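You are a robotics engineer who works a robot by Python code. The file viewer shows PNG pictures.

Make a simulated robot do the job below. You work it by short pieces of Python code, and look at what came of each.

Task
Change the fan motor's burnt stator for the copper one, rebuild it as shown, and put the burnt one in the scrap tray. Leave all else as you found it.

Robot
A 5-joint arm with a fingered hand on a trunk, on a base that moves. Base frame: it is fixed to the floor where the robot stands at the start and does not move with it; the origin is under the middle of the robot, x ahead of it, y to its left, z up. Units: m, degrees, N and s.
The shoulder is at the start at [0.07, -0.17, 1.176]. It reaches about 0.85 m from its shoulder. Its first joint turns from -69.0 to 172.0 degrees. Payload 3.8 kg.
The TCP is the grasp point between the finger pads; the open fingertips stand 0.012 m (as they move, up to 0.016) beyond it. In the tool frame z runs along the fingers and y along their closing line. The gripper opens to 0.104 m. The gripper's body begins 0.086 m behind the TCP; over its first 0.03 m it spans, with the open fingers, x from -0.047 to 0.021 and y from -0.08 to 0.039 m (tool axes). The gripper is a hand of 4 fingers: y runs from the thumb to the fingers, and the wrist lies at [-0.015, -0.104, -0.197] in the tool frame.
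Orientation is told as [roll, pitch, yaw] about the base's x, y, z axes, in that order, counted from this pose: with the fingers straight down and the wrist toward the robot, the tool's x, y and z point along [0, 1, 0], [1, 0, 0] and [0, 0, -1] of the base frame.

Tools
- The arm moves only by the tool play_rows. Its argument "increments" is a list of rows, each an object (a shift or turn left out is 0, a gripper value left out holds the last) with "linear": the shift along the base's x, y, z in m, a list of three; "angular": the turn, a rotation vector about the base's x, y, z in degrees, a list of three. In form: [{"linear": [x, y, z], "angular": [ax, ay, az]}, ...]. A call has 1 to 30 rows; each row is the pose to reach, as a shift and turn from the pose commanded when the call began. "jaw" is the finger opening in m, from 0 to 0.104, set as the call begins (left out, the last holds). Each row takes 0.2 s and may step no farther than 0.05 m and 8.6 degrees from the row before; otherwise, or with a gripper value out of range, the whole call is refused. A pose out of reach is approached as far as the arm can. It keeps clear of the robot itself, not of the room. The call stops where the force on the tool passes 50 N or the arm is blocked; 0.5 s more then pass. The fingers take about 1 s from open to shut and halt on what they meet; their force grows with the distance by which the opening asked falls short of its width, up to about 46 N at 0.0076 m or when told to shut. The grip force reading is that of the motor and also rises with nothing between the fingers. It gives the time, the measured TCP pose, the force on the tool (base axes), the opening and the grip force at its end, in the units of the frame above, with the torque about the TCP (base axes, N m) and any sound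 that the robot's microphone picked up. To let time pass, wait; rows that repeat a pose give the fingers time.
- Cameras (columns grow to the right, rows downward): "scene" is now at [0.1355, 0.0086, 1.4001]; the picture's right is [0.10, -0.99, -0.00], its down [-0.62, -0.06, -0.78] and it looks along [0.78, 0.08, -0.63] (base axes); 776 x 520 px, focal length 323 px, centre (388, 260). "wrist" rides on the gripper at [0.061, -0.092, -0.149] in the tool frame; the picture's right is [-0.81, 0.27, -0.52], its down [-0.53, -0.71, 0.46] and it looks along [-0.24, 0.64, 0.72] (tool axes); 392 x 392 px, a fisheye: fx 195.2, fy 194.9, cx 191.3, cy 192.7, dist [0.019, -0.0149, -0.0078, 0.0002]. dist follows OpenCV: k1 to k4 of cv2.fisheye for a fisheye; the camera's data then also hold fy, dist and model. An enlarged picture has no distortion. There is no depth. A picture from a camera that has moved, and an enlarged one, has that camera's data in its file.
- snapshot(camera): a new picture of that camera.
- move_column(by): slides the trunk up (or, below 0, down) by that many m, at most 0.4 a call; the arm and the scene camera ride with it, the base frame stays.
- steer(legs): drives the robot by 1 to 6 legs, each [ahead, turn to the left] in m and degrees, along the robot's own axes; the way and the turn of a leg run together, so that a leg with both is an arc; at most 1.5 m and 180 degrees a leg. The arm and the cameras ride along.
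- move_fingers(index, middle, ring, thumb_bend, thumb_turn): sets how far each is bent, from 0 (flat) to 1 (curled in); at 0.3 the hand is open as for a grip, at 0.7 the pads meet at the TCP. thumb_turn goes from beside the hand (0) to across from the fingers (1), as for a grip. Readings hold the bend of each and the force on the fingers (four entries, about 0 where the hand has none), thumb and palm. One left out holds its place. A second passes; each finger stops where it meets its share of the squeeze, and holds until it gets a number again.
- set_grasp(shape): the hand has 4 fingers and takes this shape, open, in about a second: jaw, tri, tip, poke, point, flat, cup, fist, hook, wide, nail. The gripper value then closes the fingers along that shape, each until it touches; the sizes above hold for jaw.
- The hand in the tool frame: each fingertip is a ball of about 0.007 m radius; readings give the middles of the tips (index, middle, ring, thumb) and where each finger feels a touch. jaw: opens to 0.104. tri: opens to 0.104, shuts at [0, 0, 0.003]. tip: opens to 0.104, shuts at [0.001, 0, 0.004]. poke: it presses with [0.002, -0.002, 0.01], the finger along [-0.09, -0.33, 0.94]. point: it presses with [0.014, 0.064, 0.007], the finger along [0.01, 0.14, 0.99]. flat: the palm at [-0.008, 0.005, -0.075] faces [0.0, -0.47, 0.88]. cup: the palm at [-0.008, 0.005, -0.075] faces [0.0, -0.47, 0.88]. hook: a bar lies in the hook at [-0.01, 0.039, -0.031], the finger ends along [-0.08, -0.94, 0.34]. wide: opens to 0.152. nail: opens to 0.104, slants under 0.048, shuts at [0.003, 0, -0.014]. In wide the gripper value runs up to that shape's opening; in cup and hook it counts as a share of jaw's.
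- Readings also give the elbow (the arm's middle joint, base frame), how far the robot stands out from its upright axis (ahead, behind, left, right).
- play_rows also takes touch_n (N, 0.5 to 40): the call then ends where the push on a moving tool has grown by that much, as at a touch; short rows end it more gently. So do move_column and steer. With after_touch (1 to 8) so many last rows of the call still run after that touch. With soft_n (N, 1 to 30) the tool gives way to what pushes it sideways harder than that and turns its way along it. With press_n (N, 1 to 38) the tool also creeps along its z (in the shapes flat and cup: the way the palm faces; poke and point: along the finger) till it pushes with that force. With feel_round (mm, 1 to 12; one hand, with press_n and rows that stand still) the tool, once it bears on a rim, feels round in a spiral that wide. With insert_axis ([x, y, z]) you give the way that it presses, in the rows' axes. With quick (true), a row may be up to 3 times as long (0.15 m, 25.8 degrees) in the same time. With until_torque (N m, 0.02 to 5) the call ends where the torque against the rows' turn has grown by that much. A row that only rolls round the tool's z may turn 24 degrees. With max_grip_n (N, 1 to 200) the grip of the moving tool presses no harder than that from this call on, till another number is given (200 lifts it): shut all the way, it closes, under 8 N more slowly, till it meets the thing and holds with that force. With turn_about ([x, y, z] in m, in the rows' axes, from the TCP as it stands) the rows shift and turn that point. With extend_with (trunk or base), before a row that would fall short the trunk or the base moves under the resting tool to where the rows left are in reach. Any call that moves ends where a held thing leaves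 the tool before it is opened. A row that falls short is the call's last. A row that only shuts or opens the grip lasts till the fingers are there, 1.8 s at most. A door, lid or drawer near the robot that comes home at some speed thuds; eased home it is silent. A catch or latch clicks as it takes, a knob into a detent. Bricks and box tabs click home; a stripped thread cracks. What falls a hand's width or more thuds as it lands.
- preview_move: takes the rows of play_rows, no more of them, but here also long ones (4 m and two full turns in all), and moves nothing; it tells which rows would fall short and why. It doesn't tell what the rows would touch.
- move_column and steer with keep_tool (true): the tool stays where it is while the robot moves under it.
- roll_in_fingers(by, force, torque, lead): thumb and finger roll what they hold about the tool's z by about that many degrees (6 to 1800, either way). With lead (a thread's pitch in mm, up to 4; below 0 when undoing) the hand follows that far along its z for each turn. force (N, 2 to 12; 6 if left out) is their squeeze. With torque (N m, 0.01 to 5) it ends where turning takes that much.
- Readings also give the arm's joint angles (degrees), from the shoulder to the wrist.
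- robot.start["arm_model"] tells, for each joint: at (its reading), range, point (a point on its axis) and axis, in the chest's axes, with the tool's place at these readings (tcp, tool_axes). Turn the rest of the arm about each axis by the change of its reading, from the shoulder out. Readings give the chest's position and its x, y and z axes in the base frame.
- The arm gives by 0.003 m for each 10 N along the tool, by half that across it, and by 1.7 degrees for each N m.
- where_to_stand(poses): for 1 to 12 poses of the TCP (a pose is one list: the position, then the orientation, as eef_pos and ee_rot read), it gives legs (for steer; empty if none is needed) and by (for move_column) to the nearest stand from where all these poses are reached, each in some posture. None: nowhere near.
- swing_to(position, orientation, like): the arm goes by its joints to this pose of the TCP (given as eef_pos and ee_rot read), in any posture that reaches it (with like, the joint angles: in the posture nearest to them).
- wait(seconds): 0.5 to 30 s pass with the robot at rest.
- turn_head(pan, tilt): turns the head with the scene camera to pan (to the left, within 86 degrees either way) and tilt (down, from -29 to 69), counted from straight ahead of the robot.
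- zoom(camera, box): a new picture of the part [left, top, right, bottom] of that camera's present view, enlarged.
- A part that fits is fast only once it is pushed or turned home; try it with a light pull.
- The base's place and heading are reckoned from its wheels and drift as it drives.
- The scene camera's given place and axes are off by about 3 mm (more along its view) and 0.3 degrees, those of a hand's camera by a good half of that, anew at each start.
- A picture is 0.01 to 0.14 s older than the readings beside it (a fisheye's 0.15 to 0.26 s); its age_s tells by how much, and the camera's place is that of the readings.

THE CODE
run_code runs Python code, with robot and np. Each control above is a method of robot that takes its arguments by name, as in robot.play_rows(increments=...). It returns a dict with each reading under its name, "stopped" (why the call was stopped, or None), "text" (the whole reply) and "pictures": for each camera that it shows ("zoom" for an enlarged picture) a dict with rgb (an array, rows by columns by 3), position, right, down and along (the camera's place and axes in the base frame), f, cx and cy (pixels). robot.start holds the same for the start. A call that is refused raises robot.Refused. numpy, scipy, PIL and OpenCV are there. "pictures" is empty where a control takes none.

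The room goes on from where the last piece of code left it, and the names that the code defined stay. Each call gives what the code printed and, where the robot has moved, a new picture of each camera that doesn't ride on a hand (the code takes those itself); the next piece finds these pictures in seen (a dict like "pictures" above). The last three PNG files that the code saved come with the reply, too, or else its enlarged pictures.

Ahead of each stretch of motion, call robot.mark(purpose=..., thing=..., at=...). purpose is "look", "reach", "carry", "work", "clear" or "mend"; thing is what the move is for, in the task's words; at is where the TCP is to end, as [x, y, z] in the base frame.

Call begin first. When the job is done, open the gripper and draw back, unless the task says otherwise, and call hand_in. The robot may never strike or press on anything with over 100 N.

Request:
begin()

```text
The code runs in /workdir/runs/start0.
t: 0.0
eef_pos: [0.5775, -0.1555, 0.9716]
ee_rot: [0.0, -0.1, 0.0]
force: [0.2, 0.3, 0.1]
wrist_torque: [-0.02, -0.01, 0.01]
opening: 0.1035
grasp_force: 0.1
shape: jaw
bend: [0.3, 0.3, 0.3, 0.3, 0.97]
finger forces: [0.0, 0.0, 0.1, 0.1, 0.0, 0.0]
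fingertips: [[0.0069, 0.058, 0.0034], [-0.011, 0.0589, 0.0045], [-0.0277, 0.0587, -0.0006], [0.0004, -0.0591, 0.0019]]
joint angles: [40.0, 0.0, 0.0, 111.3, 0.0, -114.3, 0.0]
elbow: [0.3107, -0.1712, 0.9371]
trunk travel left (down, up): [-0.628, 0.312]
robot x, y, heading: [0.0031, -0.001, -0.0]
stands out: [0.654, 0.272, 0.309, 0.309]
chest position: [0.0, -0.0006, 1.1757]
chest axes: [[1.0, 0.0, -0.0001], [0.0, 1.0, 0.0001], [0.0001, -0.0001, 1.0]]
head pan, tilt: [5.9, 38.8]
at 0 s; pictures: scene
```

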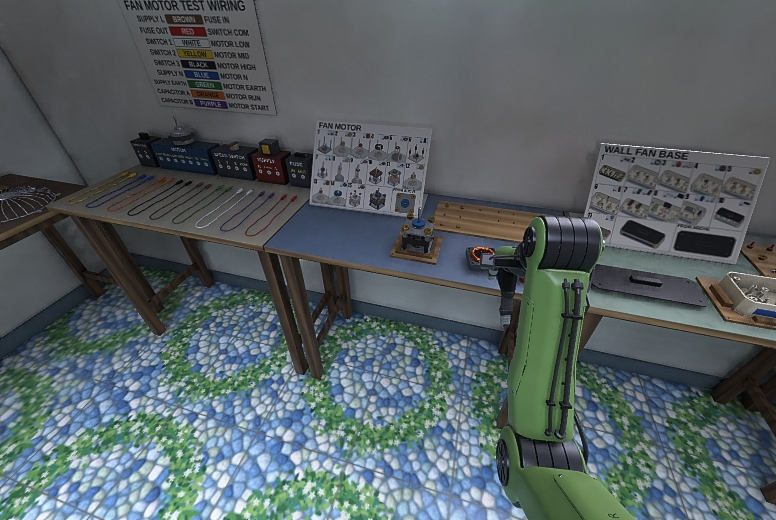

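```python
print(robot.start.keys())
print(robot.start['arm_model'])
from PIL import Image
def Z(box,name,cam='scene'):
    r=robot.zoom(camera=cam,box=box)
    p=r['pictures']['zoom']
    Image.fromarray(p['rgb']).save(name)
    return p
p1=Z([300,110,440,220],'a.png')
p2=Z([380,190,560,300],'b.png')
print({k:v for k,v in p1.items() if k!='rgb'},p1['rgb'].shape)
```

```text
dict_keys(['stopped', 'text', 't', 'eef_pos', 'ee_rot', 'force', 'wrist_torque', 'opening', 'grasp_force', 'shape', 'bend', 'finger forces', 'fingertips', 'joint angles', 'elbow', 'trunk travel left (down, up)', 'robot x, y, heading', 'stands out', 'chest position', 'chest axes', 'head pan, tilt', 'pictures', 'arm_model'])
{'at': [40.04, 0.04, 0.0, 111.3, 0.0, -114.34, 0.0], 'range': [[-66.0, 170.0], [-23.0, 147.0], [0.0, 0.0], [2.0, 144.0], [0.0, 0.0], [-115.0, 115.0], [-172.0, 172.0]], 'point': [[0.0699, -0.1003, 0.0001], [0.0699, -0.1694, 0.0001], [0.1355, -0.1695, -0.0779], [0.3111, -0.1697, -0.2408], [0.3806, -0.1697, -0.1754], [0.473, -0.1696, -0.0062], [0.5061, -0.1696, -0.0502]], 'axis': [[0.0, -1.0, 0.0001], [-0.7655, -0.0001, -0.6434], [0.0, 0.0, 0.0], [-0.0004, -1.0, 0.0006], [0.0, 0.0, 0.0], [-0.0004, -1.0, 0.0006], [0.6019, -0.0007, -0.7986]], 'slides': [False, False, False, False, False, False, False], 'tcp': [0.5775, -0.1548, -0.2035], 'tool_axes': [[0.0004, 1.0, -0.0006], [1.0, -0.0004, 0.0001], [0.0001, -0.0006, -1.0]]}
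{'position': array([0.1355, 0.0086, 1.4001]), 'right': array([ 1.021e-01, -9.948e-01, -1.000e-04]), 'down': array([-0.6229, -0.0638, -0.7797]), 'along': array([ 0.7756,  0.0797, -0.6261]), 'f': 1527.3, 'cx': 473.1, 'cy': 709.1, 'age_s': 0.086} (520, 776, 3)
at 0 s; pictures: a.png, b.png
```

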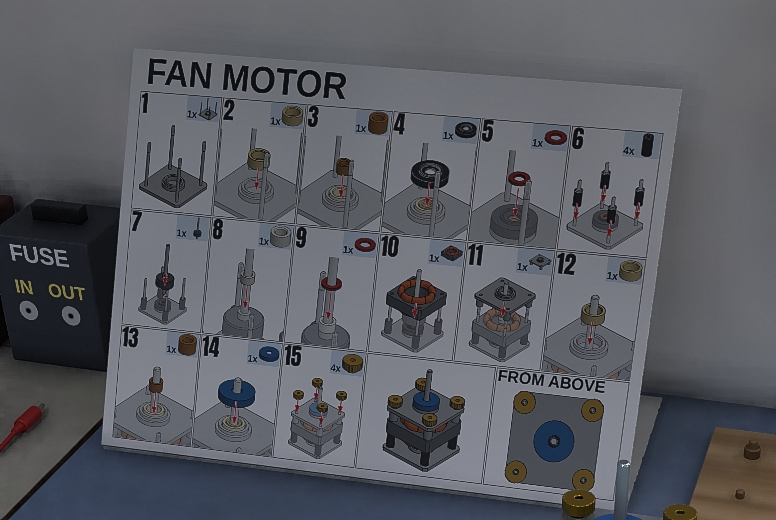

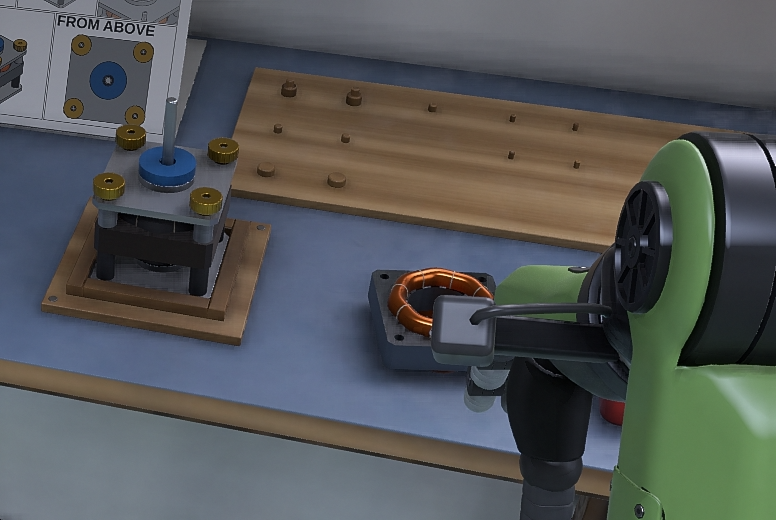

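```python
Z([312,120,372,170],'a.png')
Z([365,125,435,172],'b.png')
Z([308,160,378,212],'c.png')
```

```text
at 0 s; pictures: a.png, b.png, c.png
```

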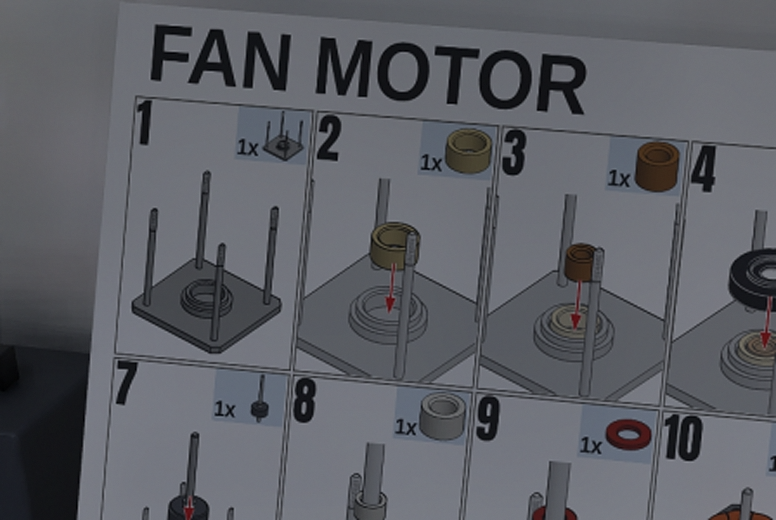

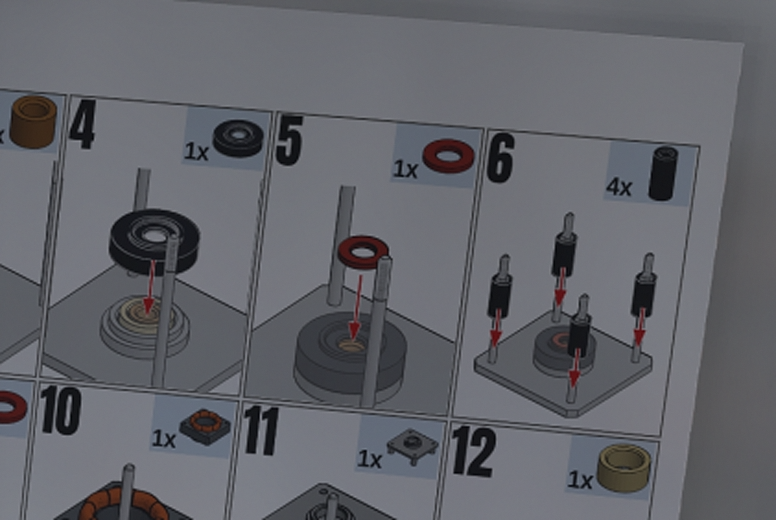

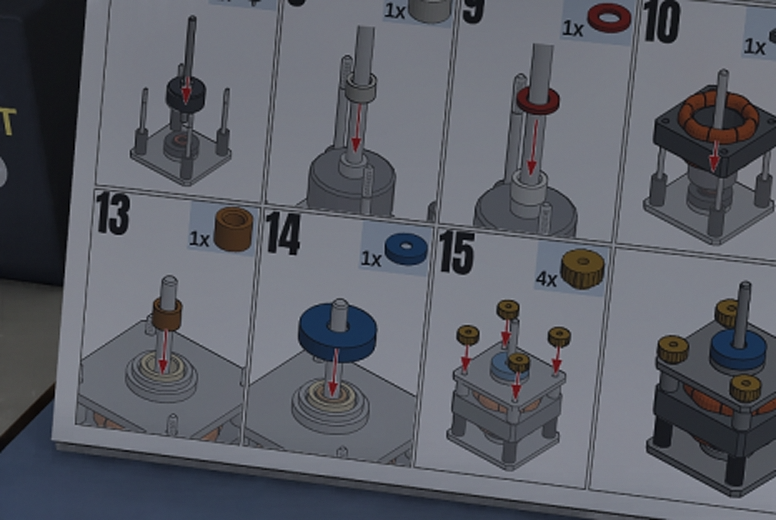

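```python
Z([360,165,430,220],'a.png')
Z([385,205,450,265],'b.png')
r=robot.snapshot(camera='wrist');p=r['pictures']['wrist'];Image.fromarray(p['rgb']).resize((784,784)).save('c.png')
print({k:v for k,v in p.items() if k!='rgb'})
```

```text
{'position': array([ 0.4857, -0.0945,  1.1221]), 'right': array([ 0.274 , -0.8102,  0.5182]), 'down': array([-0.7132, -0.5327, -0.4557]), 'along': array([ 0.6453, -0.2447, -0.7238]), 'f': 195.2, 'cx': 191.3, 'cy': 192.7, 'fy': 194.9, 'dist': array([ 0.019 , -0.0149, -0.0078,  0.0002]), 'model': 'fisheye', 'age_s': 0.178}
at 0 s; pictures: a.png, b.png, c.png
```

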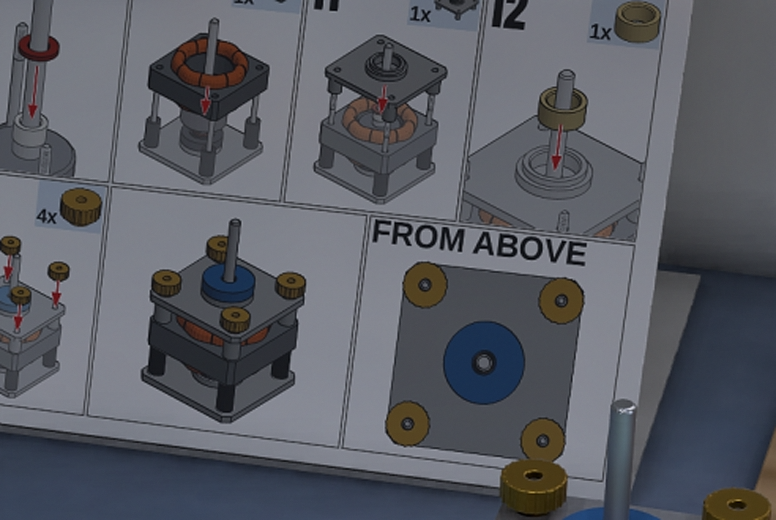

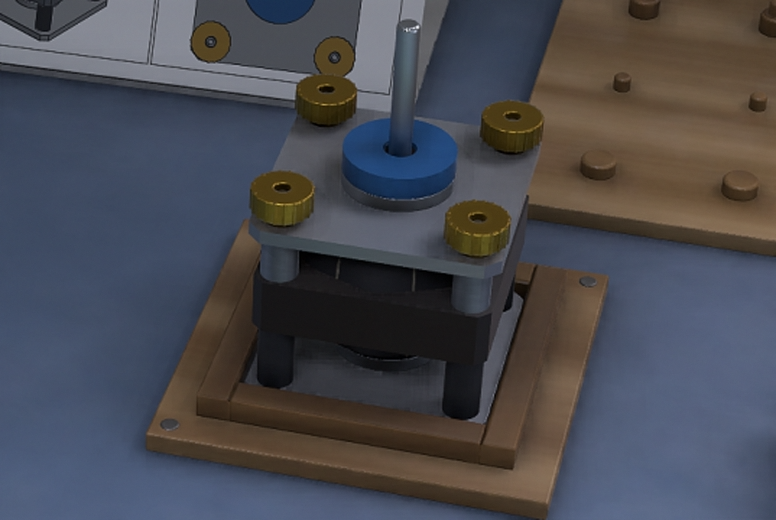

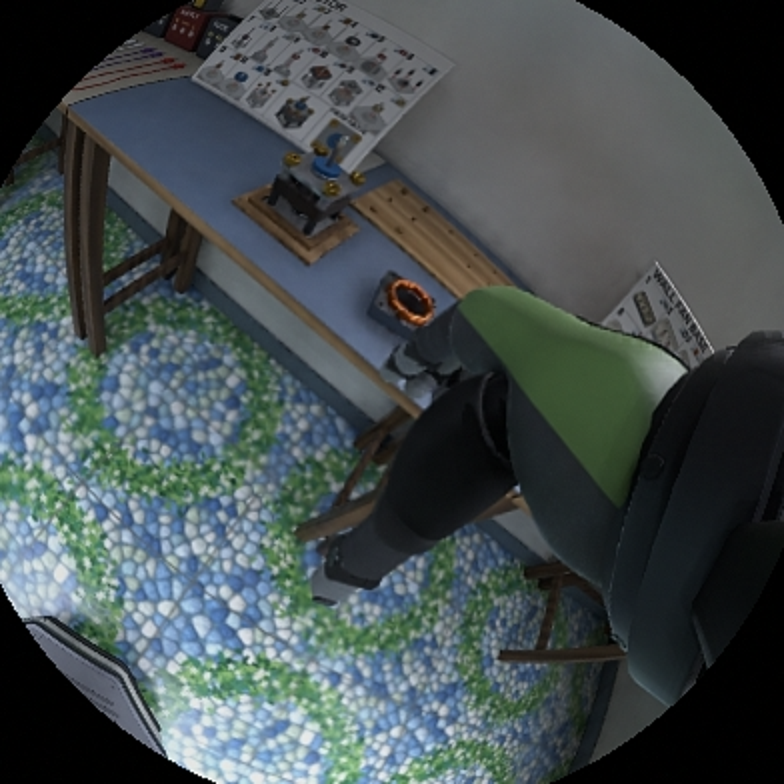

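```python
import cv2, pickle
def meta(p): return {k:v for k,v in p.items() if k!='rgb'}
S0=Z([385,205,450,265],'a.png')
W0=Z([110,55,190,135],'b.png','wrist')
W1=Z([160,80,270,190],'c.png','wrist')
print(meta(S0),meta(W0),meta(W1),W0['rgb'].shape)
```

```text
{'position': array([0.1355, 0.0086, 1.4001]), 'right': array([ 1.021e-01, -9.948e-01, -1.000e-04]), 'down': array([-0.6229, -0.0638, -0.7797]), 'along': array([ 0.7756,  0.0797, -0.6261]), 'f': 2800.0, 'cx': 132.3, 'cy': 476.7, 'age_s': 0.086} {'position': array([ 0.4857, -0.0945,  1.1221]), 'right': array([ 0.274 , -0.8102,  0.5182]), 'down': array([-0.7132, -0.5327, -0.4557]), 'along': array([ 0.6453, -0.2447, -0.7238]), 'f': 639.3, 'cx': 370.8, 'cy': 586.3, 'age_s': 0.178} {'position': array([ 0.4857, -0.0945,  1.1221]), 'right': array([ 0.274 , -0.8102,  0.5182]), 'down': array([-0.7132, -0.5327, -0.4557]), 'along': array([ 0.6453, -0.2447, -0.7238]), 'f': 577.4, 'cx': 108.7, 'cy': 400.0, 'age_s': 0.178} (392, 392, 3)
at 0 s; pictures: a.png, b.png, c.png
```

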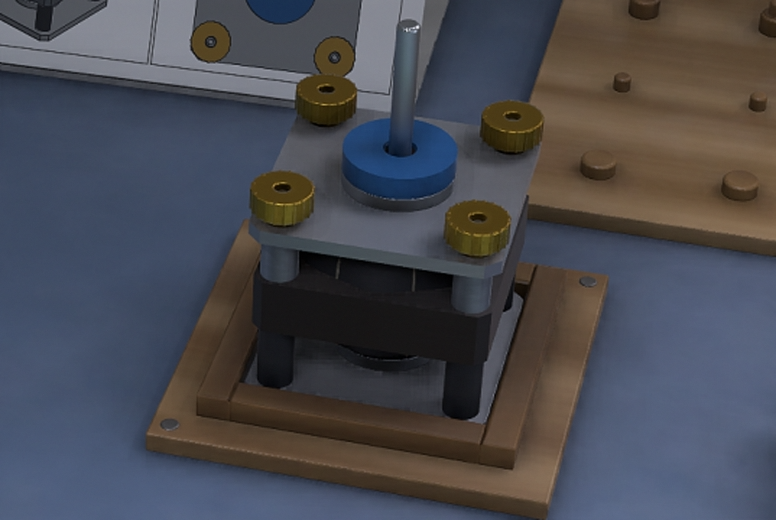

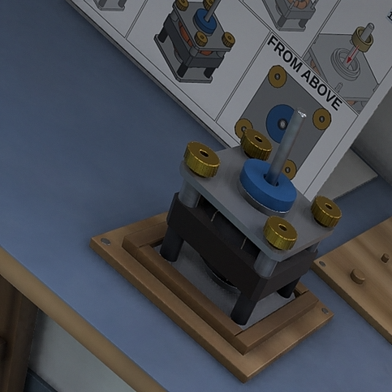

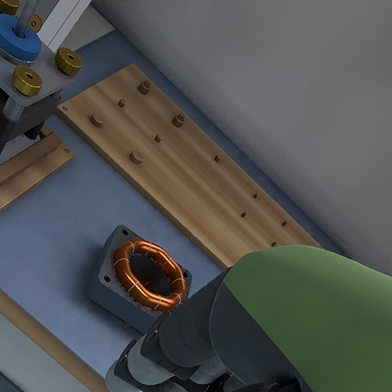

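```python
from scipy.spatial.transform import Rotation as Rot
np.set_printoptions(precision=4,suppress=True,linewidth=150)
def ray(p,u,v):
    if p.get('model')=='fisheye':
        K=np.array([[p['f'],0,p['cx']],[0,p['fy'],p['cy']],[0,0,1]])
        x,y=cv2.fisheye.undistortPoints(np.array([[[u,v]]],float),K,np.array(p['dist']))[0,0]
    else:
        x=(u-p['cx'])/p['f'];y=(v-p['cy'])/p['f']
    d=p['right']*x+p['down']*y+p['along']
    return np.array(p['position']),d/np.linalg.norm(d)
def tri(*obs):
    A=np.zeros((3,3));b=np.zeros(3);R=[]
    for p,u,v in obs:
        o,d=ray(p,u,v);M=np.eye(3)-np.outer(d,d);A+=M;b+=M@o;R.append((o,M))
    X=np.linalg.solve(A,b)
    return X,[round(float(np.linalg.norm(M@(X-o)))*1000,2) for o,M in R]
def onz(p,u,v,z):
    o,d=ray(p,u,v);return o+d*(z-o[2])/d[2]
def proj(p,X):
    d=np.array(X)-p['position'];z=d@p['along']
    return np.array([p['cx']+p['f']*(d@p['right'])/z,p['cy']+p['f']*(d@p['down'])/z])
for n,a,b in [('NL',(282,187),(203,154)),('NR',(478,217),(282,228)),('FL',(326,89),(257,139)),('FR',(512,116),(328,207)),('tip',(408,25),(301,114)),('jigNL',(148,433),(91,238)),('jigNR',(549,499),(246,376)),('screwNL',(169,424),(106,241)),('screwFR',(588,282),(325,310))]:
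    print(n,*tri((S0,*a),(W0,*b)))
```

```text
NL [0.9149 0.039  0.8976] [0.23, 0.23]
NR [ 0.9037 -0.0253  0.8975] [0.27, 0.27]
FL [0.9759 0.0275 0.8993] [0.34, 0.34]
FR [ 0.9673 -0.0366  0.8978] [0.49, 0.49]
tip [0.9449 0.0011 0.9434] [0.35, 0.35]
jigNL [0.8845 0.0802 0.8153] [0.26, 0.26]
jigNR [ 0.857  -0.0547  0.8191] [0.29, 0.29]
screwNL [0.8925 0.0737 0.8141] [0.7, 0.7]
screwFR [ 0.9848 -0.0708  0.8198] [0.9, 0.9]
at 0 s; pictures: none, as the robot has not moved
```

```python
S1=Z([455,225,545,295],'a.png')
S2=Z([425,190,545,260],'b.png')
S3=Z([250,180,650,450],'c.png')
S=robot.start['pictures']['scene']
for n,uv in [('edgeL',(266,247)),('edgeM',(400,273)),('edgeR',(495,291))]:
    print(n,onz(S,*uv,0.805))
```

```text
edgeL [0.8981 0.4668 0.805 ]
edgeM [0.8183 0.045  0.805 ]
edgeR [ 0.772  -0.2086  0.805 ]
at 0 s; pictures: a.png, b.png, c.png
```

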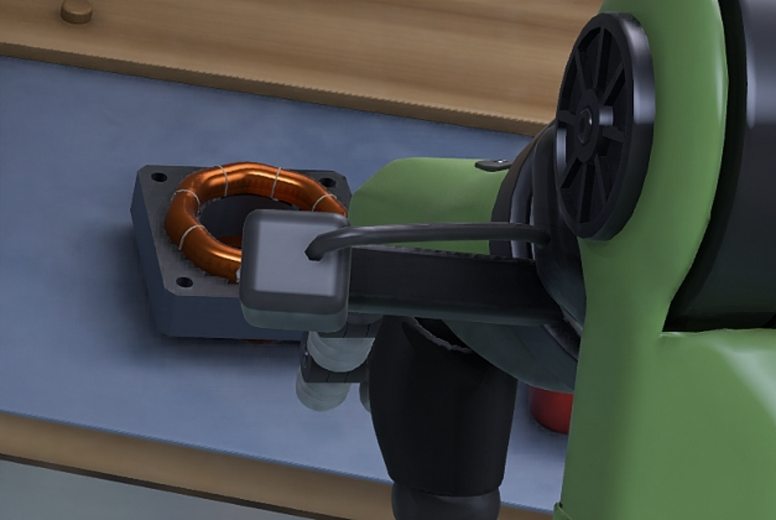

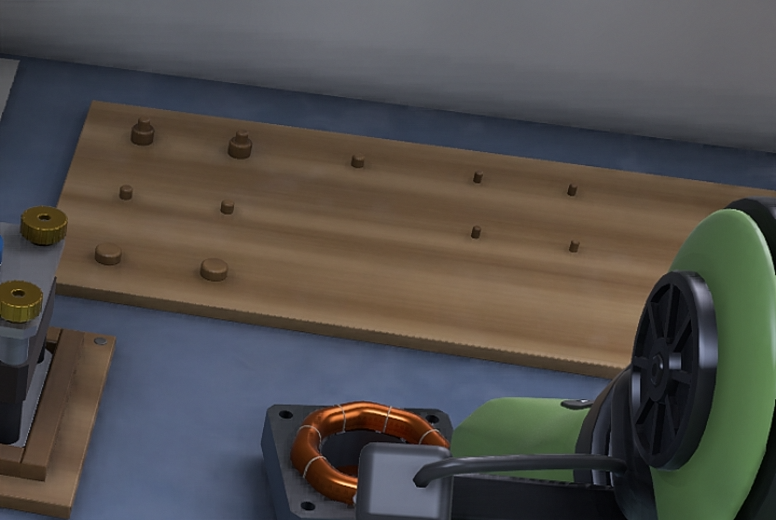

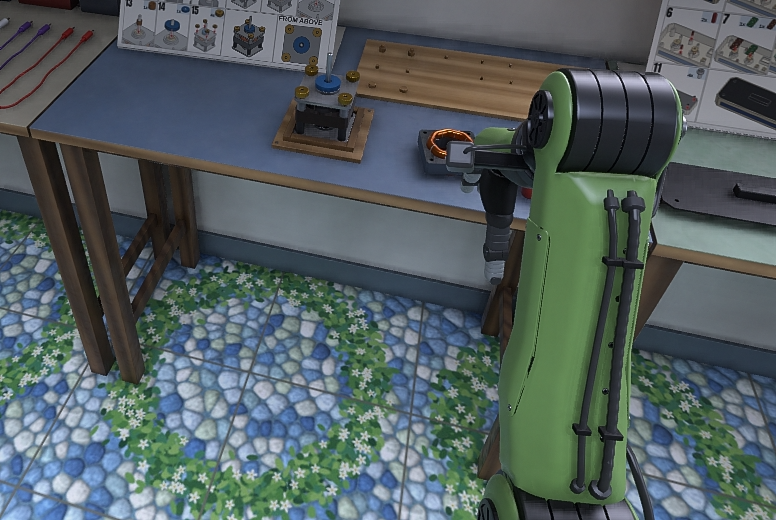

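```python
for n,a,b in [('stFL',(S1,159,177),(W1,126,232)),('stNL',(S1,184,282),(W1,107,278)),('stFR',(S1,327,181),(W1,186,275)),
 ('step1',(S2,143,121),(W1,146,82)),('step2',(S2,241,134),(W1,181,115)),('sp',(S2,358,158),(W1,218,157)),('n1',(S2,478,174),(W1,256,195)),('n2',(S2,573,187),(W1,286,223)),('n3',(S2,476,229),(W1,244,214)),('n4',(S2,575,243),(W1,274,243)),
 ('b1',(S2,126,189),(W1,122,101)),('b2',(S2,227,204),(W1,158,137)),('f1',(S2,108,250),(W1,97,119)),('f2',(S2,214,265),(W1,136,155)),('boardFL',(S2,93,101),(W1,133,64))]:
    print(n,*tri(a,b))
print('tray',onz(S1,545,428,0.805))
AM=robot.start['arm_model']
IDX=[0,1,3,5,6]
def fk(q,chest=np.array([0,0,0.])):
    # q: 5 joint values, degrees; result in the chest frame
    Rm=np.eye(3);t=np.zeros(3);pts=[]
    for qi,i in zip(q,IDX):
        a=np.array(AM['axis'][i]);a=a/np.linalg.norm(a);p=np.array(AM['point'][i])
        pts.append(Rm@p+t)
        Ri=Rot.from_rotvec(a*np.radians(qi-AM['at'][i])).as_matrix()
        t=Rm@(p-Ri@p)+t;Rm=Rm@Ri
    return Rm@np.array(AM['tcp'])+t+chest, Rm@np.array(AM['tool_axes']).T, [x+chest for x in pts]
R0=np.array([[0,1,0],[1,0,0],[0,0,-1.]]).T
def rpy(Rt): return Rot.from_matrix(Rt@R0.T).as_euler('xyz',degrees=True)
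def Rof(r): return Rot.from_euler('xyz',r,degrees=True).as_matrix()@R0
from scipy.optimize import least_squares
LO=np.array([AM['range'][i][0] for i in IDX]);HI=np.array([AM['range'][i][1] for i in IDX])
def ik_down(P,q0=(40,0,100,-100,0),zdir=(0,0,-1)):
    def f(q):
        p,Rt,_=fk(q);return np.r_[(p-P)*100,(Rt[:,2]-zdir)*10]
    s=least_squares(f,np.clip(q0,LO+.1,HI-.1),bounds=(LO,HI));p,Rt,pts=fk(s.x)
    return s.x,rpy(Rt),np.linalg.norm(s.fun)
for h in (-0.28,-0.38,-0.48):
  for x in (0.5,0.6,0.7):
    print('h',h,'x',x)
    for y in (0.05,-0.05,-0.12,-0.155,-0.19,-0.25,-0.35,-0.45):
        q,r,e=ik_down(np.array([x,y,h]));print('   ',y,q.round(0),r.round(1),round(e,2))
```

```text
stFL [ 0.9088 -0.1499  0.8381] [1.14, 1.14]
stNL [ 0.8521 -0.1543  0.8313] [0.72, 0.72]
stFR [ 0.888  -0.2081  0.8549] [0.79, 0.79]
step1 [ 1.1826 -0.097   0.8322] [0.13, 0.13]
step2 [ 1.1698 -0.1496  0.8343] [0.08, 0.08]
sp [ 1.1579 -0.2118  0.8297] [0.11, 0.11]
n1 [ 1.1569 -0.2764  0.8242] [0.14, 0.14]
n2 [ 1.1398 -0.3223  0.8289] [0.05, 0.05]
n3 [ 1.0974 -0.2657  0.8254] [0.01, 0.01]
n4 [ 1.0941 -0.3152  0.8225] [0.7, 0.7]
b1 [ 1.1161 -0.0864  0.8279] [0.52, 0.52]
b2 [ 1.1086 -0.139   0.8261] [0.21, 0.21]
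f1 [ 1.0656 -0.0761  0.8207] [0.3, 0.3]
f2 [ 1.0459 -0.1277  0.8272] [0.04, 0.04]
boardFL [ 1.2299 -0.0724  0.8184] [0.59, 0.59]
tray [ 0.8122 -0.284   0.805 ]
h -0.28 x 0.5
    0.05 [  30.  -23.  106. -114.  -24.] [ 8.9  7.5 35.3] 3.26
    -0.05 [  22.  -16.  122. -111.  -25.] [-0.   0.  26.6] 0.0
    -0.12 [  21.   -5.  126. -111.   -8.] [-0.   0.   8.7] 0.0
    -0.155 [  21.    0.  127. -111.    0.] [-0.   0.  -0.1] 0.0
    -0.19 [  21.    6.  127. -111.    9.] [-0.  0. -9.] 0.0
    -0.25 [  21.   15.  125. -112.   23.] [ -0.    0.  -24.4] 0.0
    -0.35 [  22.   28.  117. -114.   46.] [ -0.    0.  -50.4] 0.0
    -0.45 [  26.   37.  103. -115.   63.] [ -0.   -0.1 -75.3] 0.01
h -0.28 x 0.6
    0.05 [ 38. -22.  89. -96. -30.] [-0.   0.  38.9] 0.0
    -0.05 [ 34. -12.  99. -99. -17.] [-0.   0.  20.6] 0.0
    -0.12 [ 33.  -4. 103. -99.  -6.] [-0.   0.   6.9] 0.0
    -0.155 [  33.    0.  104. -100.    0.] [-0.   0.  -0.1] 0.0
    -0.19 [  33.    4.  104. -100.    6.] [-0.   0.  -7.1] 0.0
    -0.25 [  33.   11.  102. -100.   16.] [ -0.    0.  -19.1] 0.0
    -0.35 [ 35.  22.  96. -99.  31.] [ -0.    0.  -38.3] 0.0
    -0.45 [ 38.  30.  83. -96.  41.] [ -0.    0.  -54.8] 0.0
h -0.28 x 0.7
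    0.05 [ 54. -18.  58. -78. -17.] [-0.   0.  28.5] 0.0
    -0.05 [ 49. -10.  70. -83. -10.] [-0.   0.  15.6] 0.0
    -0.12 [ 48.  -3.  74. -85.  -4.] [-0.   0.   5.2] 0.0
    -0.155 [ 47.   0.  75. -85.   0.] [-0.   0.  -0.1] 0.0
    -0.19 [ 47.   3.  75. -85.   4.] [-0.   0.  -5.4] 0.0
    -0.25 [ 48.   9.  73. -85.  10.] [ -0.    0.  -14.5] 0.0
    -0.35 [ 50.  17.  66. -82.  18.] [ -0.    0.  -28.4] 0.0
    -0.45 [ 57.  25.  50. -74.  22.] [ -0.    0.  -38.9] 0.0
h -0.38 x 0.5
    0.05 [ 19. -23.  99. -96. -34.] [ 5.5  5.8 39.7] 2.08
    -0.05 [ 11. -15. 114. -91. -25.] [-0.   0.  23.1] 0.0
    -0.12 [  9.  -5. 118. -90.  -8.] [-0.   0.   7.5] 0.0
    -0.155 [  9.   0. 118. -90.   0.] [-0.   0.  -0.1] 0.0
    -0.19 [  9.   5. 118. -90.   9.] [-0.   0.  -7.8] 0.0
    -0.25 [  9.  14. 117. -91.  23.] [ -0.    0.  -21.1] 0.0
    -0.35 [ 10.  26. 110. -94.  46.] [ -0.    0.  -44.4] 0.0
    -0.45 [ 16.  34.  97. -97.  64.] [ -0.    0.  -68.7] 0.0
h -0.38 x 0.6
    0.05 [ 29. -21.  82. -80. -31.] [-0.   0.  36.2] 0.0
    -0.05 [ 26. -11.  92. -82. -17.] [-0.   0.  18.9] 0.0
    -0.12 [ 24.  -4.  95. -83.  -6.] [-0.   0.   6.3] 0.0
    -0.155 [ 24.   0.  96. -83.   0.] [-0.   0.  -0.1] 0.0
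    -0.19 [ 24.   4.  96. -83.   6.] [-0.   0.  -6.5] 0.0
    -0.25 [ 24.  11.  95. -83.  16.] [ -0.    0.  -17.4] 0.0
    -0.35 [ 26.  20.  88. -83.  31.] [ -0.    0.  -35.3] 0.0
    -0.45 [ 31.  28.  75. -80.  42.] [ -0.    0.  -51.4] 0.0
h -0.38 x 0.7
    0.05 [ 49. -17.  47. -62. -18.] [-0.   0.  27.3] 0.0
    -0.05 [ 43.  -9.  61. -68. -11.] [-0.   0.  14.8] 0.0
    -0.12 [ 42.  -3.  65. -69.  -4.] [-0.  0.  5.] 0.0
    -0.155 [ 41.   0.  66. -70.   0.] [-0.   0.  -0.1] 0.0
    -0.19 [ 41.   3.  66. -70.   4.] [-0.   0.  -5.1] 0.0
    -0.25 [ 42.   8.  64. -69.  10.] [ -0.    0.  -13.7] 0.0
    -0.35 [ 45.  16.  55. -66.  19.] [ -0.    0.  -27.1] 0.0
    -0.45 [ 54.  23.  35. -56.  22.] [ -0.   0. -37.] 0.0
h -0.48 x 0.5
    0.05 [  9. -23.  91. -72. -40.] [ 0.7  0.9 37.9] 0.28
    -0.05 [  4. -13. 101. -70. -22.] [-0.   0.  18.9] 0.0
    -0.12 [  3.  -4. 104. -70.  -7.] [-0.   0.   6.2] 0.0
    -0.155 [  3.   0. 104. -70.   0.] [-0.   0.  -0.1] 0.0
    -0.19 [  3.   5. 104. -70.   8.] [-0.   0.  -6.3] 0.0
    -0.25 [  3.  12. 103. -71.  20.] [ -0.    0.  -17.1] 0.0
    -0.35 [  4.  23.  97. -72.  41.] [ -0.    0.  -36.1] 0.0
    -0.45 [  9.  31.  85. -74.  57.] [ -0.    0.  -56.6] 0.0
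h -0.48 x 0.6
    0.05 [ 26. -19.  67. -61. -28.] [-0.   0.  31.8] 0.0
    -0.05 [ 21. -10.  78. -64. -16.] [-0.   0.  16.5] 0.0
    -0.12 [ 20.  -3.  81. -64.  -5.] [-0.   0.   5.4] 0.0
    -0.155 [ 20.   0.  82. -64.   0.] [-0.   0.  -0.1] 0.0
    -0.19 [ 19.   4.  82. -65.   6.] [-0.   0.  -5.6] 0.0
    -0.25 [ 20.   9.  80. -64.  15.] [ -0.    0.  -15.1] 0.0
    -0.35 [ 22.  18.  74. -63.  29.] [ -0.    0.  -30.7] 0.0
    -0.45 [ 28.  25.  60. -60.  39.] [ -0.    0.  -45.2] 0.0
h -0.48 x 0.7
    0.05 [ 57. -15.  10. -30. -13.] [ 0.1 -1.5 22.9] 0.33
    -0.05 [ 44.  -8.  39. -47. -10.] [-0.   0.  13.3] 0.0
    -0.12 [ 41.  -3.  45. -49.  -3.] [-0.   0.   4.5] 0.0
    -0.155 [ 41.   0.  46. -50.   0.] [-0.   0.  -0.1] 0.0
    -0.19 [ 41.   3.  46. -50.   4.] [-0.   0.  -4.6] 0.0
    -0.25 [ 42.   7.  44. -49.   9.] [ -0.    0.  -12.3] 0.0
    -0.35 [ 48.  15.  29. -42.  16.] [ -0.   0. -24.] 0.0
    -0.45 [ 55.  21.  11. -26.  19.] [  0.9  -6.1 -31.8] 1.49
at 0 s; pictures: none, as the robot has not moved
```

```python
robot.mark(purpose='reach',thing='thumb nut',at=[0.904,-0.025,0.893])
r=robot.set_grasp(shape='tip');print(r['text'])
p=robot.snapshot(camera='wrist')['pictures']['wrist'];Image.fromarray(p['rgb']).resize((784,784),Image.LANCZOS).save('a.png')
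Z([470,220,570,340],'b.png')
```

```text
t: 0.9
eef_pos: [0.5775, -0.1556, 0.9717]
ee_rot: [0.0, -0.1, 0.0]
force: [0.0, 0.0, 0.1]
wrist_torque: [0.01, -0.02, -0.02]
opening: 0.1032
grasp_force: 0.0
shape: tip
bend: [0.31, 0.9, 0.92, 0.3, 0.97]
finger forces: [0.0, 0.0, 0.0, 0.0, 0.1, 0.0]
fingertips: [[0.0007, 0.0579, 0.0029], [-0.01, -0.0046, -0.0419], [-0.0256, -0.0068, -0.05], [0.0004, -0.0591, 0.0019]]
joint angles: [40.0, 0.0, 0.0, 111.3, 0.0, -114.3, 0.0]
elbow: [0.3107, -0.1712, 0.9371]
trunk travel left (down, up): [-0.628, 0.312]
robot x, y, heading: [0.0031, -0.001, -0.0]
stands out: [0.645, 0.272, 0.309, 0.309]
chest position: [-0.0001, -0.0006, 1.1757]
chest axes: [[1.0, 0.0, 0.0], [0.0, 1.0, 0.0001], [0.0, -0.0001, 1.0]]
head pan, tilt: [5.9, 38.8]
at 1 s; pictures: scene, a.png, b.png
```

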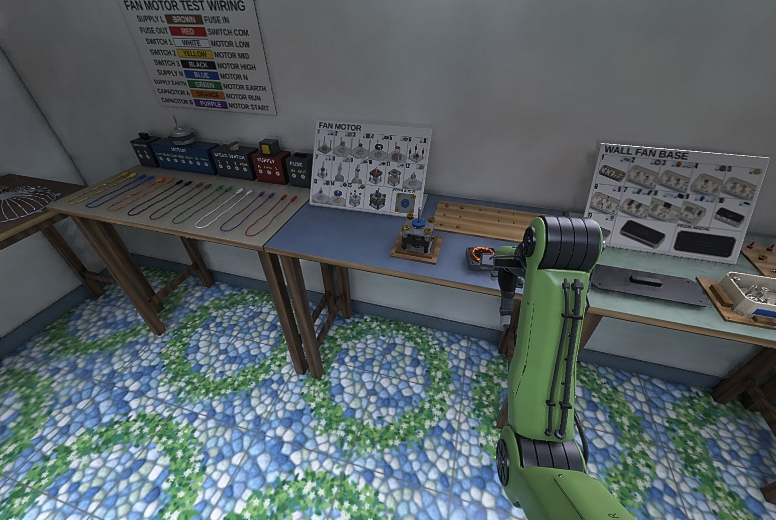

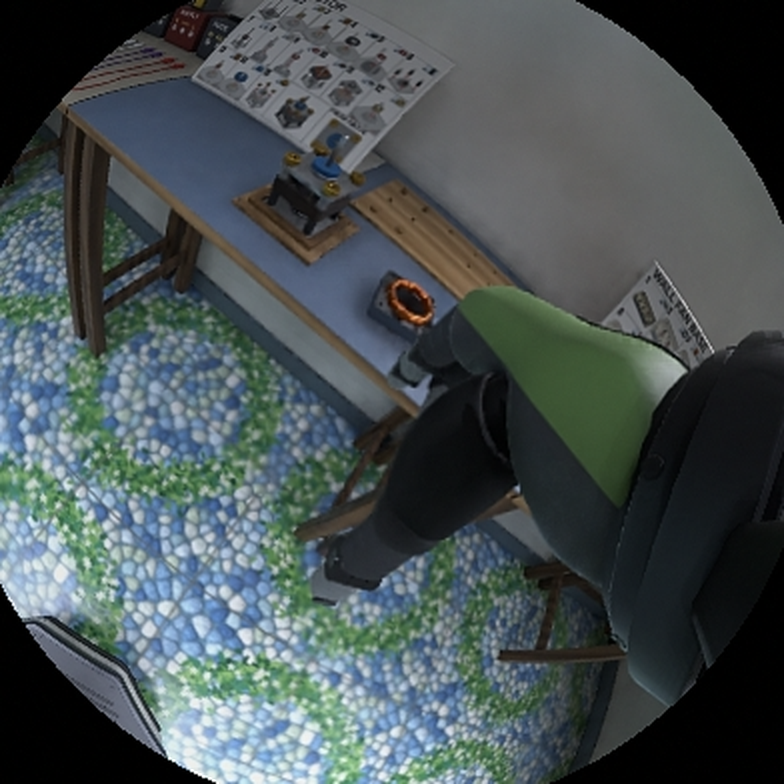

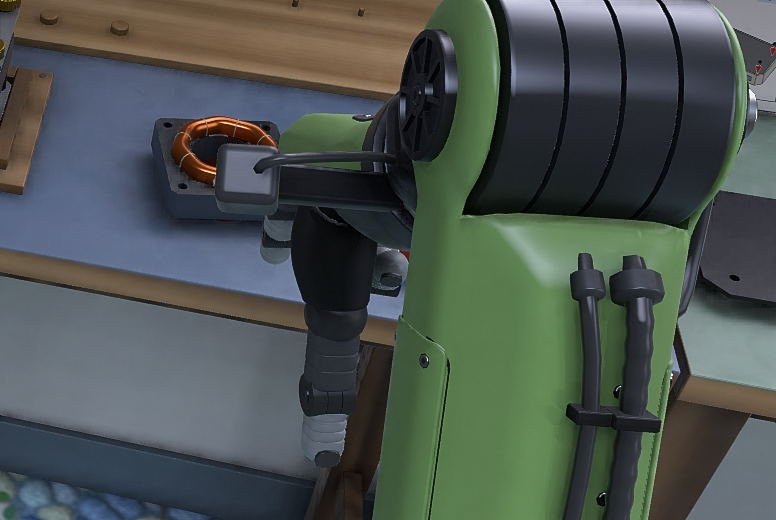

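```python
N={n:onz(S0,*uv,0.898) for n,uv in [('NL',(282,187)),('NR',(478,217)),('FL',(326,89)),('FR',(512,116))]}
print(N)
def sqfit(pts,loc):
    P=np.array(pts)[:,:2];L=np.array(loc,float);c=P.mean(0);lc=L.mean(0)
    a=(P-c)@[1,1j];b=(L-lc)@[1,1j];s=(a*b.conj()).sum()/(abs(b)**2).sum()
    o=c@[1,1j]-s*(lc@[1,1j])
    return np.array([o.real,o.imag]),np.degrees(np.angle(s)),abs(s),np.abs(a-s*b)*1000
print(sqfit([N[k] for k in('NL','NR','FL','FR')],[(-1,1),(-1,-1),(1,1),(1,-1)]))
for z in(0.83,0.835,0.84):
    print(sqfit([onz(S1,159,177,z),onz(S1,184,282,z),onz(S1,327,181,z)],[(1,1),(-1,1),(1,-1)]))
def Rz(a):
    a=np.radians(a);return np.array([[np.cos(a),-np.sin(a),0],[np.sin(a),np.cos(a),0],[0,0,1]])
def hand_at(B,th,zs,P):
    Pl=Rz(-th)@(np.array(P)-[B[0],B[1],zs]);q,r,e=ik_down(Pl);return q,r[2]+th,e,Pl
M=np.array([0.9405,0.001,0.87]);ST=np.array([0.877,-0.185,0.83])
for B in [(0.396,0.13),(0.39,0.10),(0.37,0.08)]:
  print('B',B)
  for zs in (1.2,1.26):
    for nm,P,ths in [('NL',[0.914,0.038,0.895],(-12,-8,-4)),('M',M,(10,15,20,25)),('ST',ST,(-34,-30,-26,-20))]:
        for th in ths:
            q,y,e,Pl=hand_at(B,th,zs,P);print('  ',zs,nm,th,q.round(0),'yaw',round(y,1),'err',round(e,2),Pl.round(2))
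```

```text
{'NL': array([0.9138, 0.0391, 0.898 ]), 'NR': array([ 0.9025, -0.0251,  0.898 ]), 'FL': array([0.9775, 0.0277, 0.898 ]), 'FR': array([ 0.9662, -0.0363,  0.898 ])}
(array([0.94  , 0.0013]), np.float64(-10.021316418386805), np.float64(0.03243856741859909), array([0.1934, 0.1992, 0.1119, 0.1216]))
(array([ 0.8874, -0.1859]), np.float64(3.1493805591702606), np.float64(0.03306227544210368), array([0.3096, 0.2189, 0.2189]))
(array([ 0.8808, -0.1842]), np.float64(3.149380559170253), np.float64(0.0327723063538551), array([0.3069, 0.217 , 0.217 ]))
(array([ 0.8742, -0.1825]), np.float64(3.14938055917029), np.float64(0.03248233726560649), array([0.3042, 0.2151, 0.2151]))
B (0.396, 0.13)
   1.2 NL -12 [  24.  -23.  108. -103.  -36.] yaw 28.1 err 0.0 [ 0.53  0.02 -0.3 ]
   1.2 NL -8 [  23.  -19.  112. -103.  -29.] yaw 23.6 err 0.0 [ 0.53 -0.02 -0.3 ]
   1.2 NL -4 [  22.  -14.  116. -103.  -22.] yaw 19.2 err 0.0 [ 0.52 -0.06 -0.3 ]
   1.2 M 10 [  16.   10.  120. -100.   16.] yaw -5.6 err 0.0 [ 0.51 -0.22 -0.33]
   1.2 M 15 [  13.   17.  123. -103.   28.] yaw -12.1 err 0.0 [ 0.49 -0.27 -0.33]
   1.2 M 20 [  10.   24.  125. -106.   42.] yaw -19.9 err 0.0 [ 0.47 -0.31 -0.33]
   1.2 M 25 [   8.   31.  126. -112.   57.] yaw -30.0 err 0.0 [ 0.44 -0.35 -0.33]
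   1.2 ST -34 [ 24. -18.  94. -86. -28.] yaw -2.8 err 0.0 [ 0.57  0.01 -0.37]
   1.2 ST -30 [ 23. -14.  98. -86. -22.] yaw -6.3 err 0.0 [ 0.57 -0.03 -0.37]
   1.2 ST -26 [ 21. -10. 101. -87. -15.] yaw -9.9 err 0.0 [ 0.57 -0.07 -0.37]
   1.2 ST -20 [ 19.  -3. 106. -88.  -5.] yaw -15.4 err 0.0 [ 0.56 -0.13 -0.37]
   1.26 NL -12 [ 18. -22. 104. -92. -36.] yaw 25.4 err 0.0 [ 0.53  0.02 -0.36]
   1.26 NL -8 [ 17. -18. 108. -92. -29.] yaw 21.4 err 0.0 [ 0.53 -0.02 -0.36]
   1.26 NL -4 [ 15. -13. 111. -92. -22.] yaw 17.5 err 0.0 [ 0.52 -0.06 -0.36]
   1.26 M 10 [ 10.   9. 114. -88.  16.] yaw -4.1 err 0.0 [ 0.51 -0.22 -0.39]
   1.26 M 15 [  7.  16. 117. -90.  27.] yaw -9.4 err 0.0 [ 0.49 -0.27 -0.39]
   1.26 M 20 [  3.  23. 119. -93.  40.] yaw -15.6 err 0.0 [ 0.47 -0.31 -0.39]
   1.26 M 25 [ -0.  30. 120. -97.  55.] yaw -23.7 err 0.0 [ 0.44 -0.35 -0.39]
   1.26 ST -34 [ 21. -17.  87. -75. -27.] yaw -5.2 err 0.0 [ 0.57  0.01 -0.43]
   1.26 ST -30 [ 19. -13.  91. -75. -21.] yaw -8.2 err 0.0 [ 0.57 -0.03 -0.43]
   1.26 ST -26 [ 17.  -9.  94. -76. -15.] yaw -11.3 err 0.0 [ 0.57 -0.07 -0.43]
   1.26 ST -20 [ 15.  -3.  99. -77.  -4.] yaw -15.8 err 0.0 [ 0.56 -0.13 -0.43]
B (0.39, 0.1)
   1.2 NL -12 [  29.  -23.  101. -105.  -29.] yaw 26.4 err 2.01 [ 0.53  0.05 -0.3 ]
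   1.2 NL -8 [  24.  -22.  109. -103.  -35.] yaw 30.5 err 0.0 [ 0.53  0.01 -0.3 ]
   1.2 NL -4 [  23.  -18.  113. -103.  -28.] yaw 26.1 err 0.0 [ 0.53 -0.03 -0.3 ]
   1.2 M 10 [ 17.   6. 118. -99.   9.] yaw 1.2 err 0.0 [ 0.52 -0.19 -0.33]
   1.2 M 15 [  15.   13.  121. -101.   20.] yaw -4.8 err 0.0 [ 0.51 -0.24 -0.33]
   1.2 M 20 [  12.   20.  124. -104.   33.] yaw -11.7 err 0.0 [ 0.48 -0.28 -0.33]
   1.2 M 25 [   9.   27.  125. -108.   47.] yaw -20.2 err 0.0 [ 0.46 -0.32 -0.33]
   1.2 ST -34 [ 24. -22.  93. -87. -34.] yaw 3.5 err 0.0 [ 0.56  0.04 -0.37]
   1.2 ST -30 [ 22. -18.  97. -87. -28.] yaw -0.1 err 0.0 [ 0.56 -0.   -0.37]
   1.2 ST -26 [ 21. -14. 101. -88. -21.] yaw -3.8 err 0.0 [ 0.56 -0.04 -0.37]
   1.2 ST -20 [ 19.  -7. 106. -88. -11.] yaw -9.3 err 0.0 [ 0.56 -0.1  -0.37]
   1.26 NL -12 [ 22. -23.  97. -95. -35.] yaw 28.0 err 1.29 [ 0.53  0.05 -0.36]
   1.26 NL -8 [ 18. -21. 104. -92. -35.] yaw 27.9 err 0.0 [ 0.53  0.01 -0.36]
   1.26 NL -4 [ 17. -17. 108. -92. -28.] yaw 23.9 err 0.0 [ 0.53 -0.03 -0.36]
   1.26 M 10 [ 12.   5. 112. -87.   9.] yaw 2.0 err 0.0 [ 0.52 -0.19 -0.39]
   1.26 M 15 [  9.  12. 115. -89.  20.] yaw -2.9 err 0.0 [ 0.51 -0.24 -0.39]
   1.26 M 20 [  6.  19. 118. -91.  32.] yaw -8.4 err 0.0 [ 0.48 -0.28 -0.39]
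   1.26 M 25 [  2.  25. 120. -94.  46.] yaw -15.2 err 0.0 [ 0.46 -0.32 -0.39]
   1.26 ST -34 [ 20. -20.  87. -76. -33.] yaw 0.6 err 0.0 [ 0.56  0.04 -0.43]
   1.26 ST -30 [ 18. -17.  91. -76. -27.] yaw -2.6 err 0.0 [ 0.56 -0.   -0.43]
   1.26 ST -26 [ 17. -13.  94. -76. -20.] yaw -5.7 err 0.0 [ 0.56 -0.04 -0.43]
   1.26 ST -20 [ 14.  -6.  99. -77. -10.] yaw -10.2 err 0.0 [ 0.56 -0.1  -0.43]
B (0.37, 0.08)
   1.2 NL -12 [  33.  -23.   92. -103.  -24.] yaw 24.1 err 3.03 [ 0.54  0.07 -0.3 ]
   1.2 NL -8 [  28.  -23.  102. -101.  -34.] yaw 32.3 err 0.38 [ 0.54  0.03 -0.3 ]
   1.2 NL -4 [  26.  -19.  107. -101.  -30.] yaw 29.4 err 0.0 [ 0.55 -0.   -0.3 ]
   1.2 M 10 [ 21.   3. 113. -97.   5.] yaw 5.2 err 0.0 [ 0.55 -0.18 -0.33]
   1.2 M 15 [ 18.  10. 116. -99.  16.] yaw -0.6 err 0.0 [ 0.53 -0.22 -0.33]
   1.2 M 20 [  15.   17.  119. -101.   27.] yaw -7.1 err 0.0 [ 0.51 -0.27 -0.33]
   1.2 M 25 [  13.   24.  121. -105.   41.] yaw -14.9 err 0.0 [ 0.48 -0.31 -0.33]
   1.2 ST -34 [ 27. -23.  87. -87. -34.] yaw 6.3 err 0.6 [ 0.57  0.06 -0.37]
   1.2 ST -30 [ 24. -20.  93. -86. -31.] yaw 4.5 err 0.0 [ 0.57  0.02 -0.37]
   1.2 ST -26 [ 23. -16.  97. -86. -25.] yaw 0.9 err 0.0 [ 0.57 -0.02 -0.37]
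   1.2 ST -20 [ 21. -10. 102. -87. -15.] yaw -4.5 err 0.0 [ 0.57 -0.08 -0.37]
   1.26 NL -12 [ 27. -23.  89. -93. -30.] yaw 27.0 err 2.24 [ 0.54  0.07 -0.36]
   1.26 NL -8 [ 21. -23.  98. -90. -36.] yaw 31.1 err 0.0 [ 0.54  0.03 -0.36]
   1.26 NL -4 [ 20. -19. 102. -90. -30.] yaw 27.2 err 0.0 [ 0.55 -0.   -0.36]
   1.26 M 10 [ 15.   3. 107. -85.   5.] yaw 5.6 err 0.0 [ 0.55 -0.18 -0.39]
   1.26 M 15 [ 12.   9. 110. -87.  15.] yaw 0.8 err 0.0 [ 0.53 -0.22 -0.39]
   1.26 M 20 [  9.  16. 113. -89.  27.] yaw -4.6 err 0.0 [ 0.51 -0.27 -0.39]
   1.26 M 25 [  6.  23. 115. -92.  40.] yaw -10.9 err 0.0 [ 0.48 -0.31 -0.39]
   1.26 ST -34 [ 22. -22.  82. -75. -36.] yaw 5.0 err 0.0 [ 0.57  0.06 -0.43]
   1.26 ST -30 [ 21. -19.  86. -75. -30.] yaw 1.8 err 0.0 [ 0.57  0.02 -0.43]
   1.26 ST -26 [ 19. -15.  90. -75. -24.] yaw -1.2 err 0.0 [ 0.57 -0.02 -0.43]
   1.26 ST -20 [ 17.  -9.  95. -76. -14.] yaw -5.8 err 0.0 [ 0.57 -0.08 -0.43]
at 1 s; pictures: none, as the robot has not moved
```

```python
def arcs(legs,s=(0.003,-0.001,0)):
    x,y,h=s;h=np.radians(h)
    for a,t in legs:
        t=np.radians(t)
        c=a*np.sinc(t/2/np.pi);x+=c*np.cos(h+t/2);y+=c*np.sin(h+t/2);h+=t
    return np.array([x,y,np.degrees(h)])
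s=least_squares(lambda v:arcs([(v[0],v[1]),(v[0],-7-v[1])])[:2]-[0.388,0.108],[0.2,30]).x
legs=[[float(s[0]),float(s[1])],[float(s[0]),float(-7-s[1])]];print(legs,arcs(legs))
robot.mark(purpose='reach',thing='fan motor',at=[0.94,-0.12,1.01])
r=robot.move_column(by=0.04)
r=robot.steer(legs=legs);print(r['text'])
r=robot.turn_head(pan=-8,tilt=52);print(r['text'])
```

```text
[[0.20402746445109263, 35.10332588300343], [0.20402746445109263, -42.10332588300343]] [ 0.388  0.108 -7.   ]
t: 6.1
eef_pos: [0.9339, -0.1111, 1.0133]
ee_rot: [0.0, 0.0, -6.7]
force: [0.0, -0.6, -0.1]
wrist_torque: [0.02, 0.01, -0.01]
opening: 0.1038
grasp_force: 0.1
shape: tip
bend: [0.3, 0.93, 0.95, 0.3, 0.97]
finger forces: [0.1, 0.1, 0.0, 0.0, 0.0, 0.0]
fingertips: [[0.0004, 0.0577, 0.0022], [-0.0099, -0.0029, -0.0471], [-0.0246, -0.0076, -0.0557], [-0.0001, -0.0607, 0.0024]]
joint angles: [40.1, 0.0, 0.0, 111.3, 0.0, -114.4, 0.0]
elbow: [0.667, -0.0961, 0.9735]
trunk travel left (down, up): [-0.668, 0.272]
robot x, y, heading: [0.3791, 0.1086, -6.5]
stands out: [0.645, 0.272, 0.309, 0.309]
chest position: [0.3784, 0.1094, 1.2161]
chest axes: [[0.9931, -0.1171, 0.0008], [0.1171, 0.9931, -0.0001], [-0.0007, 0.0002, 1.0]]
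head pan, tilt: [5.9, 38.8]
t: 7.3
eef_pos: [0.9333, -0.1117, 1.0119]
ee_rot: [0.0, 0.0, -6.8]
force: [-0.2, 0.5, -0.5]
wrist_torque: [0.0, -0.01, -0.04]
opening: 0.1038
grasp_force: 0.1
shape: tip
bend: [0.3, 0.93, 0.95, 0.3, 0.97]
finger forces: [0.1, 0.0, 0.1, 0.0, 0.0, 0.1]
fingertips: [[0.0004, 0.0577, 0.0022], [-0.0099, -0.0029, -0.0471], [-0.0246, -0.0076, -0.0557], [-0.0001, -0.0607, 0.0024]]
joint angles: [40.1, 0.1, 0.0, 111.3, 0.0, -114.4, 0.0]
elbow: [0.6669, -0.0939, 0.9773]
trunk travel left (down, up): [-0.668, 0.272]
robot x, y, heading: [0.3791, 0.1086, -6.5]
stands out: [0.645, 0.272, 0.309, 0.309]
chest position: [0.3799, 0.11, 1.2161]
chest axes: [[0.9931, -0.1169, -0.0001], [0.1169, 0.9931, 0.0002], [0.0001, -0.0002, 1.0]]
head pan, tilt: [-8.0, 52.0]
at 7 s; pictures: scene
```

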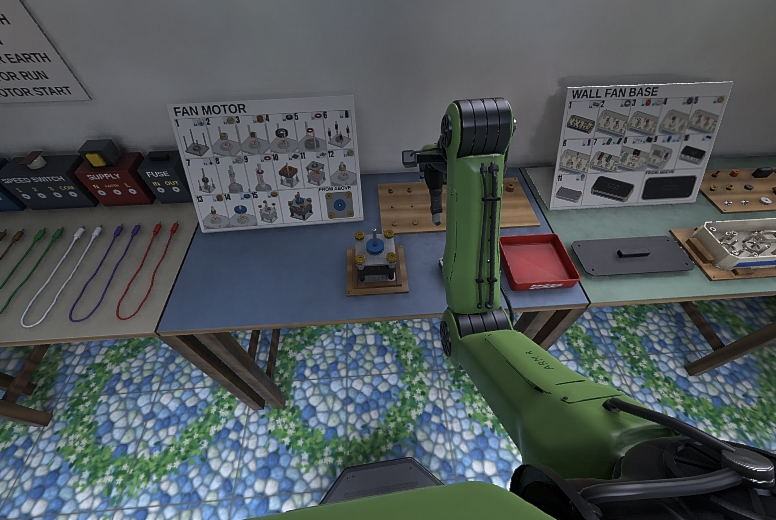

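```python
S4=Z([335,220,425,300],'a.png')
p=robot.snapshot(camera='wrist')['pictures']['wrist'];Image.fromarray(p['rgb']).resize((784,784),Image.LANCZOS).save('b.png')
Z([190,140,365,230],'c.png')
print(meta(S4),meta(p))
```

```text
{'position': array([0.5015, 0.0846, 1.4212]), 'right': array([-0.2539, -0.9672, -0.0001]), 'down': array([-0.7625,  0.2003, -0.6152]), 'along': array([ 0.5951, -0.1561, -0.7884]), 'f': 2100.0, 'cx': 440.0, 'cy': 260.0, 'age_s': 0.074} {'position': array([ 0.851 , -0.0418,  1.1624]), 'right': array([ 0.1777, -0.837 ,  0.5176]), 'down': array([-0.771 , -0.4453, -0.4553]), 'along': array([ 0.6115, -0.3182, -0.7244]), 'f': 195.2, 'cx': 191.3, 'cy': 192.7, 'fy': 194.9, 'dist': array([ 0.019 , -0.0149, -0.0078,  0.0002]), 'model': 'fisheye', 'age_s': 0.2}
at 7 s; pictures: a.png, b.png, c.png
```

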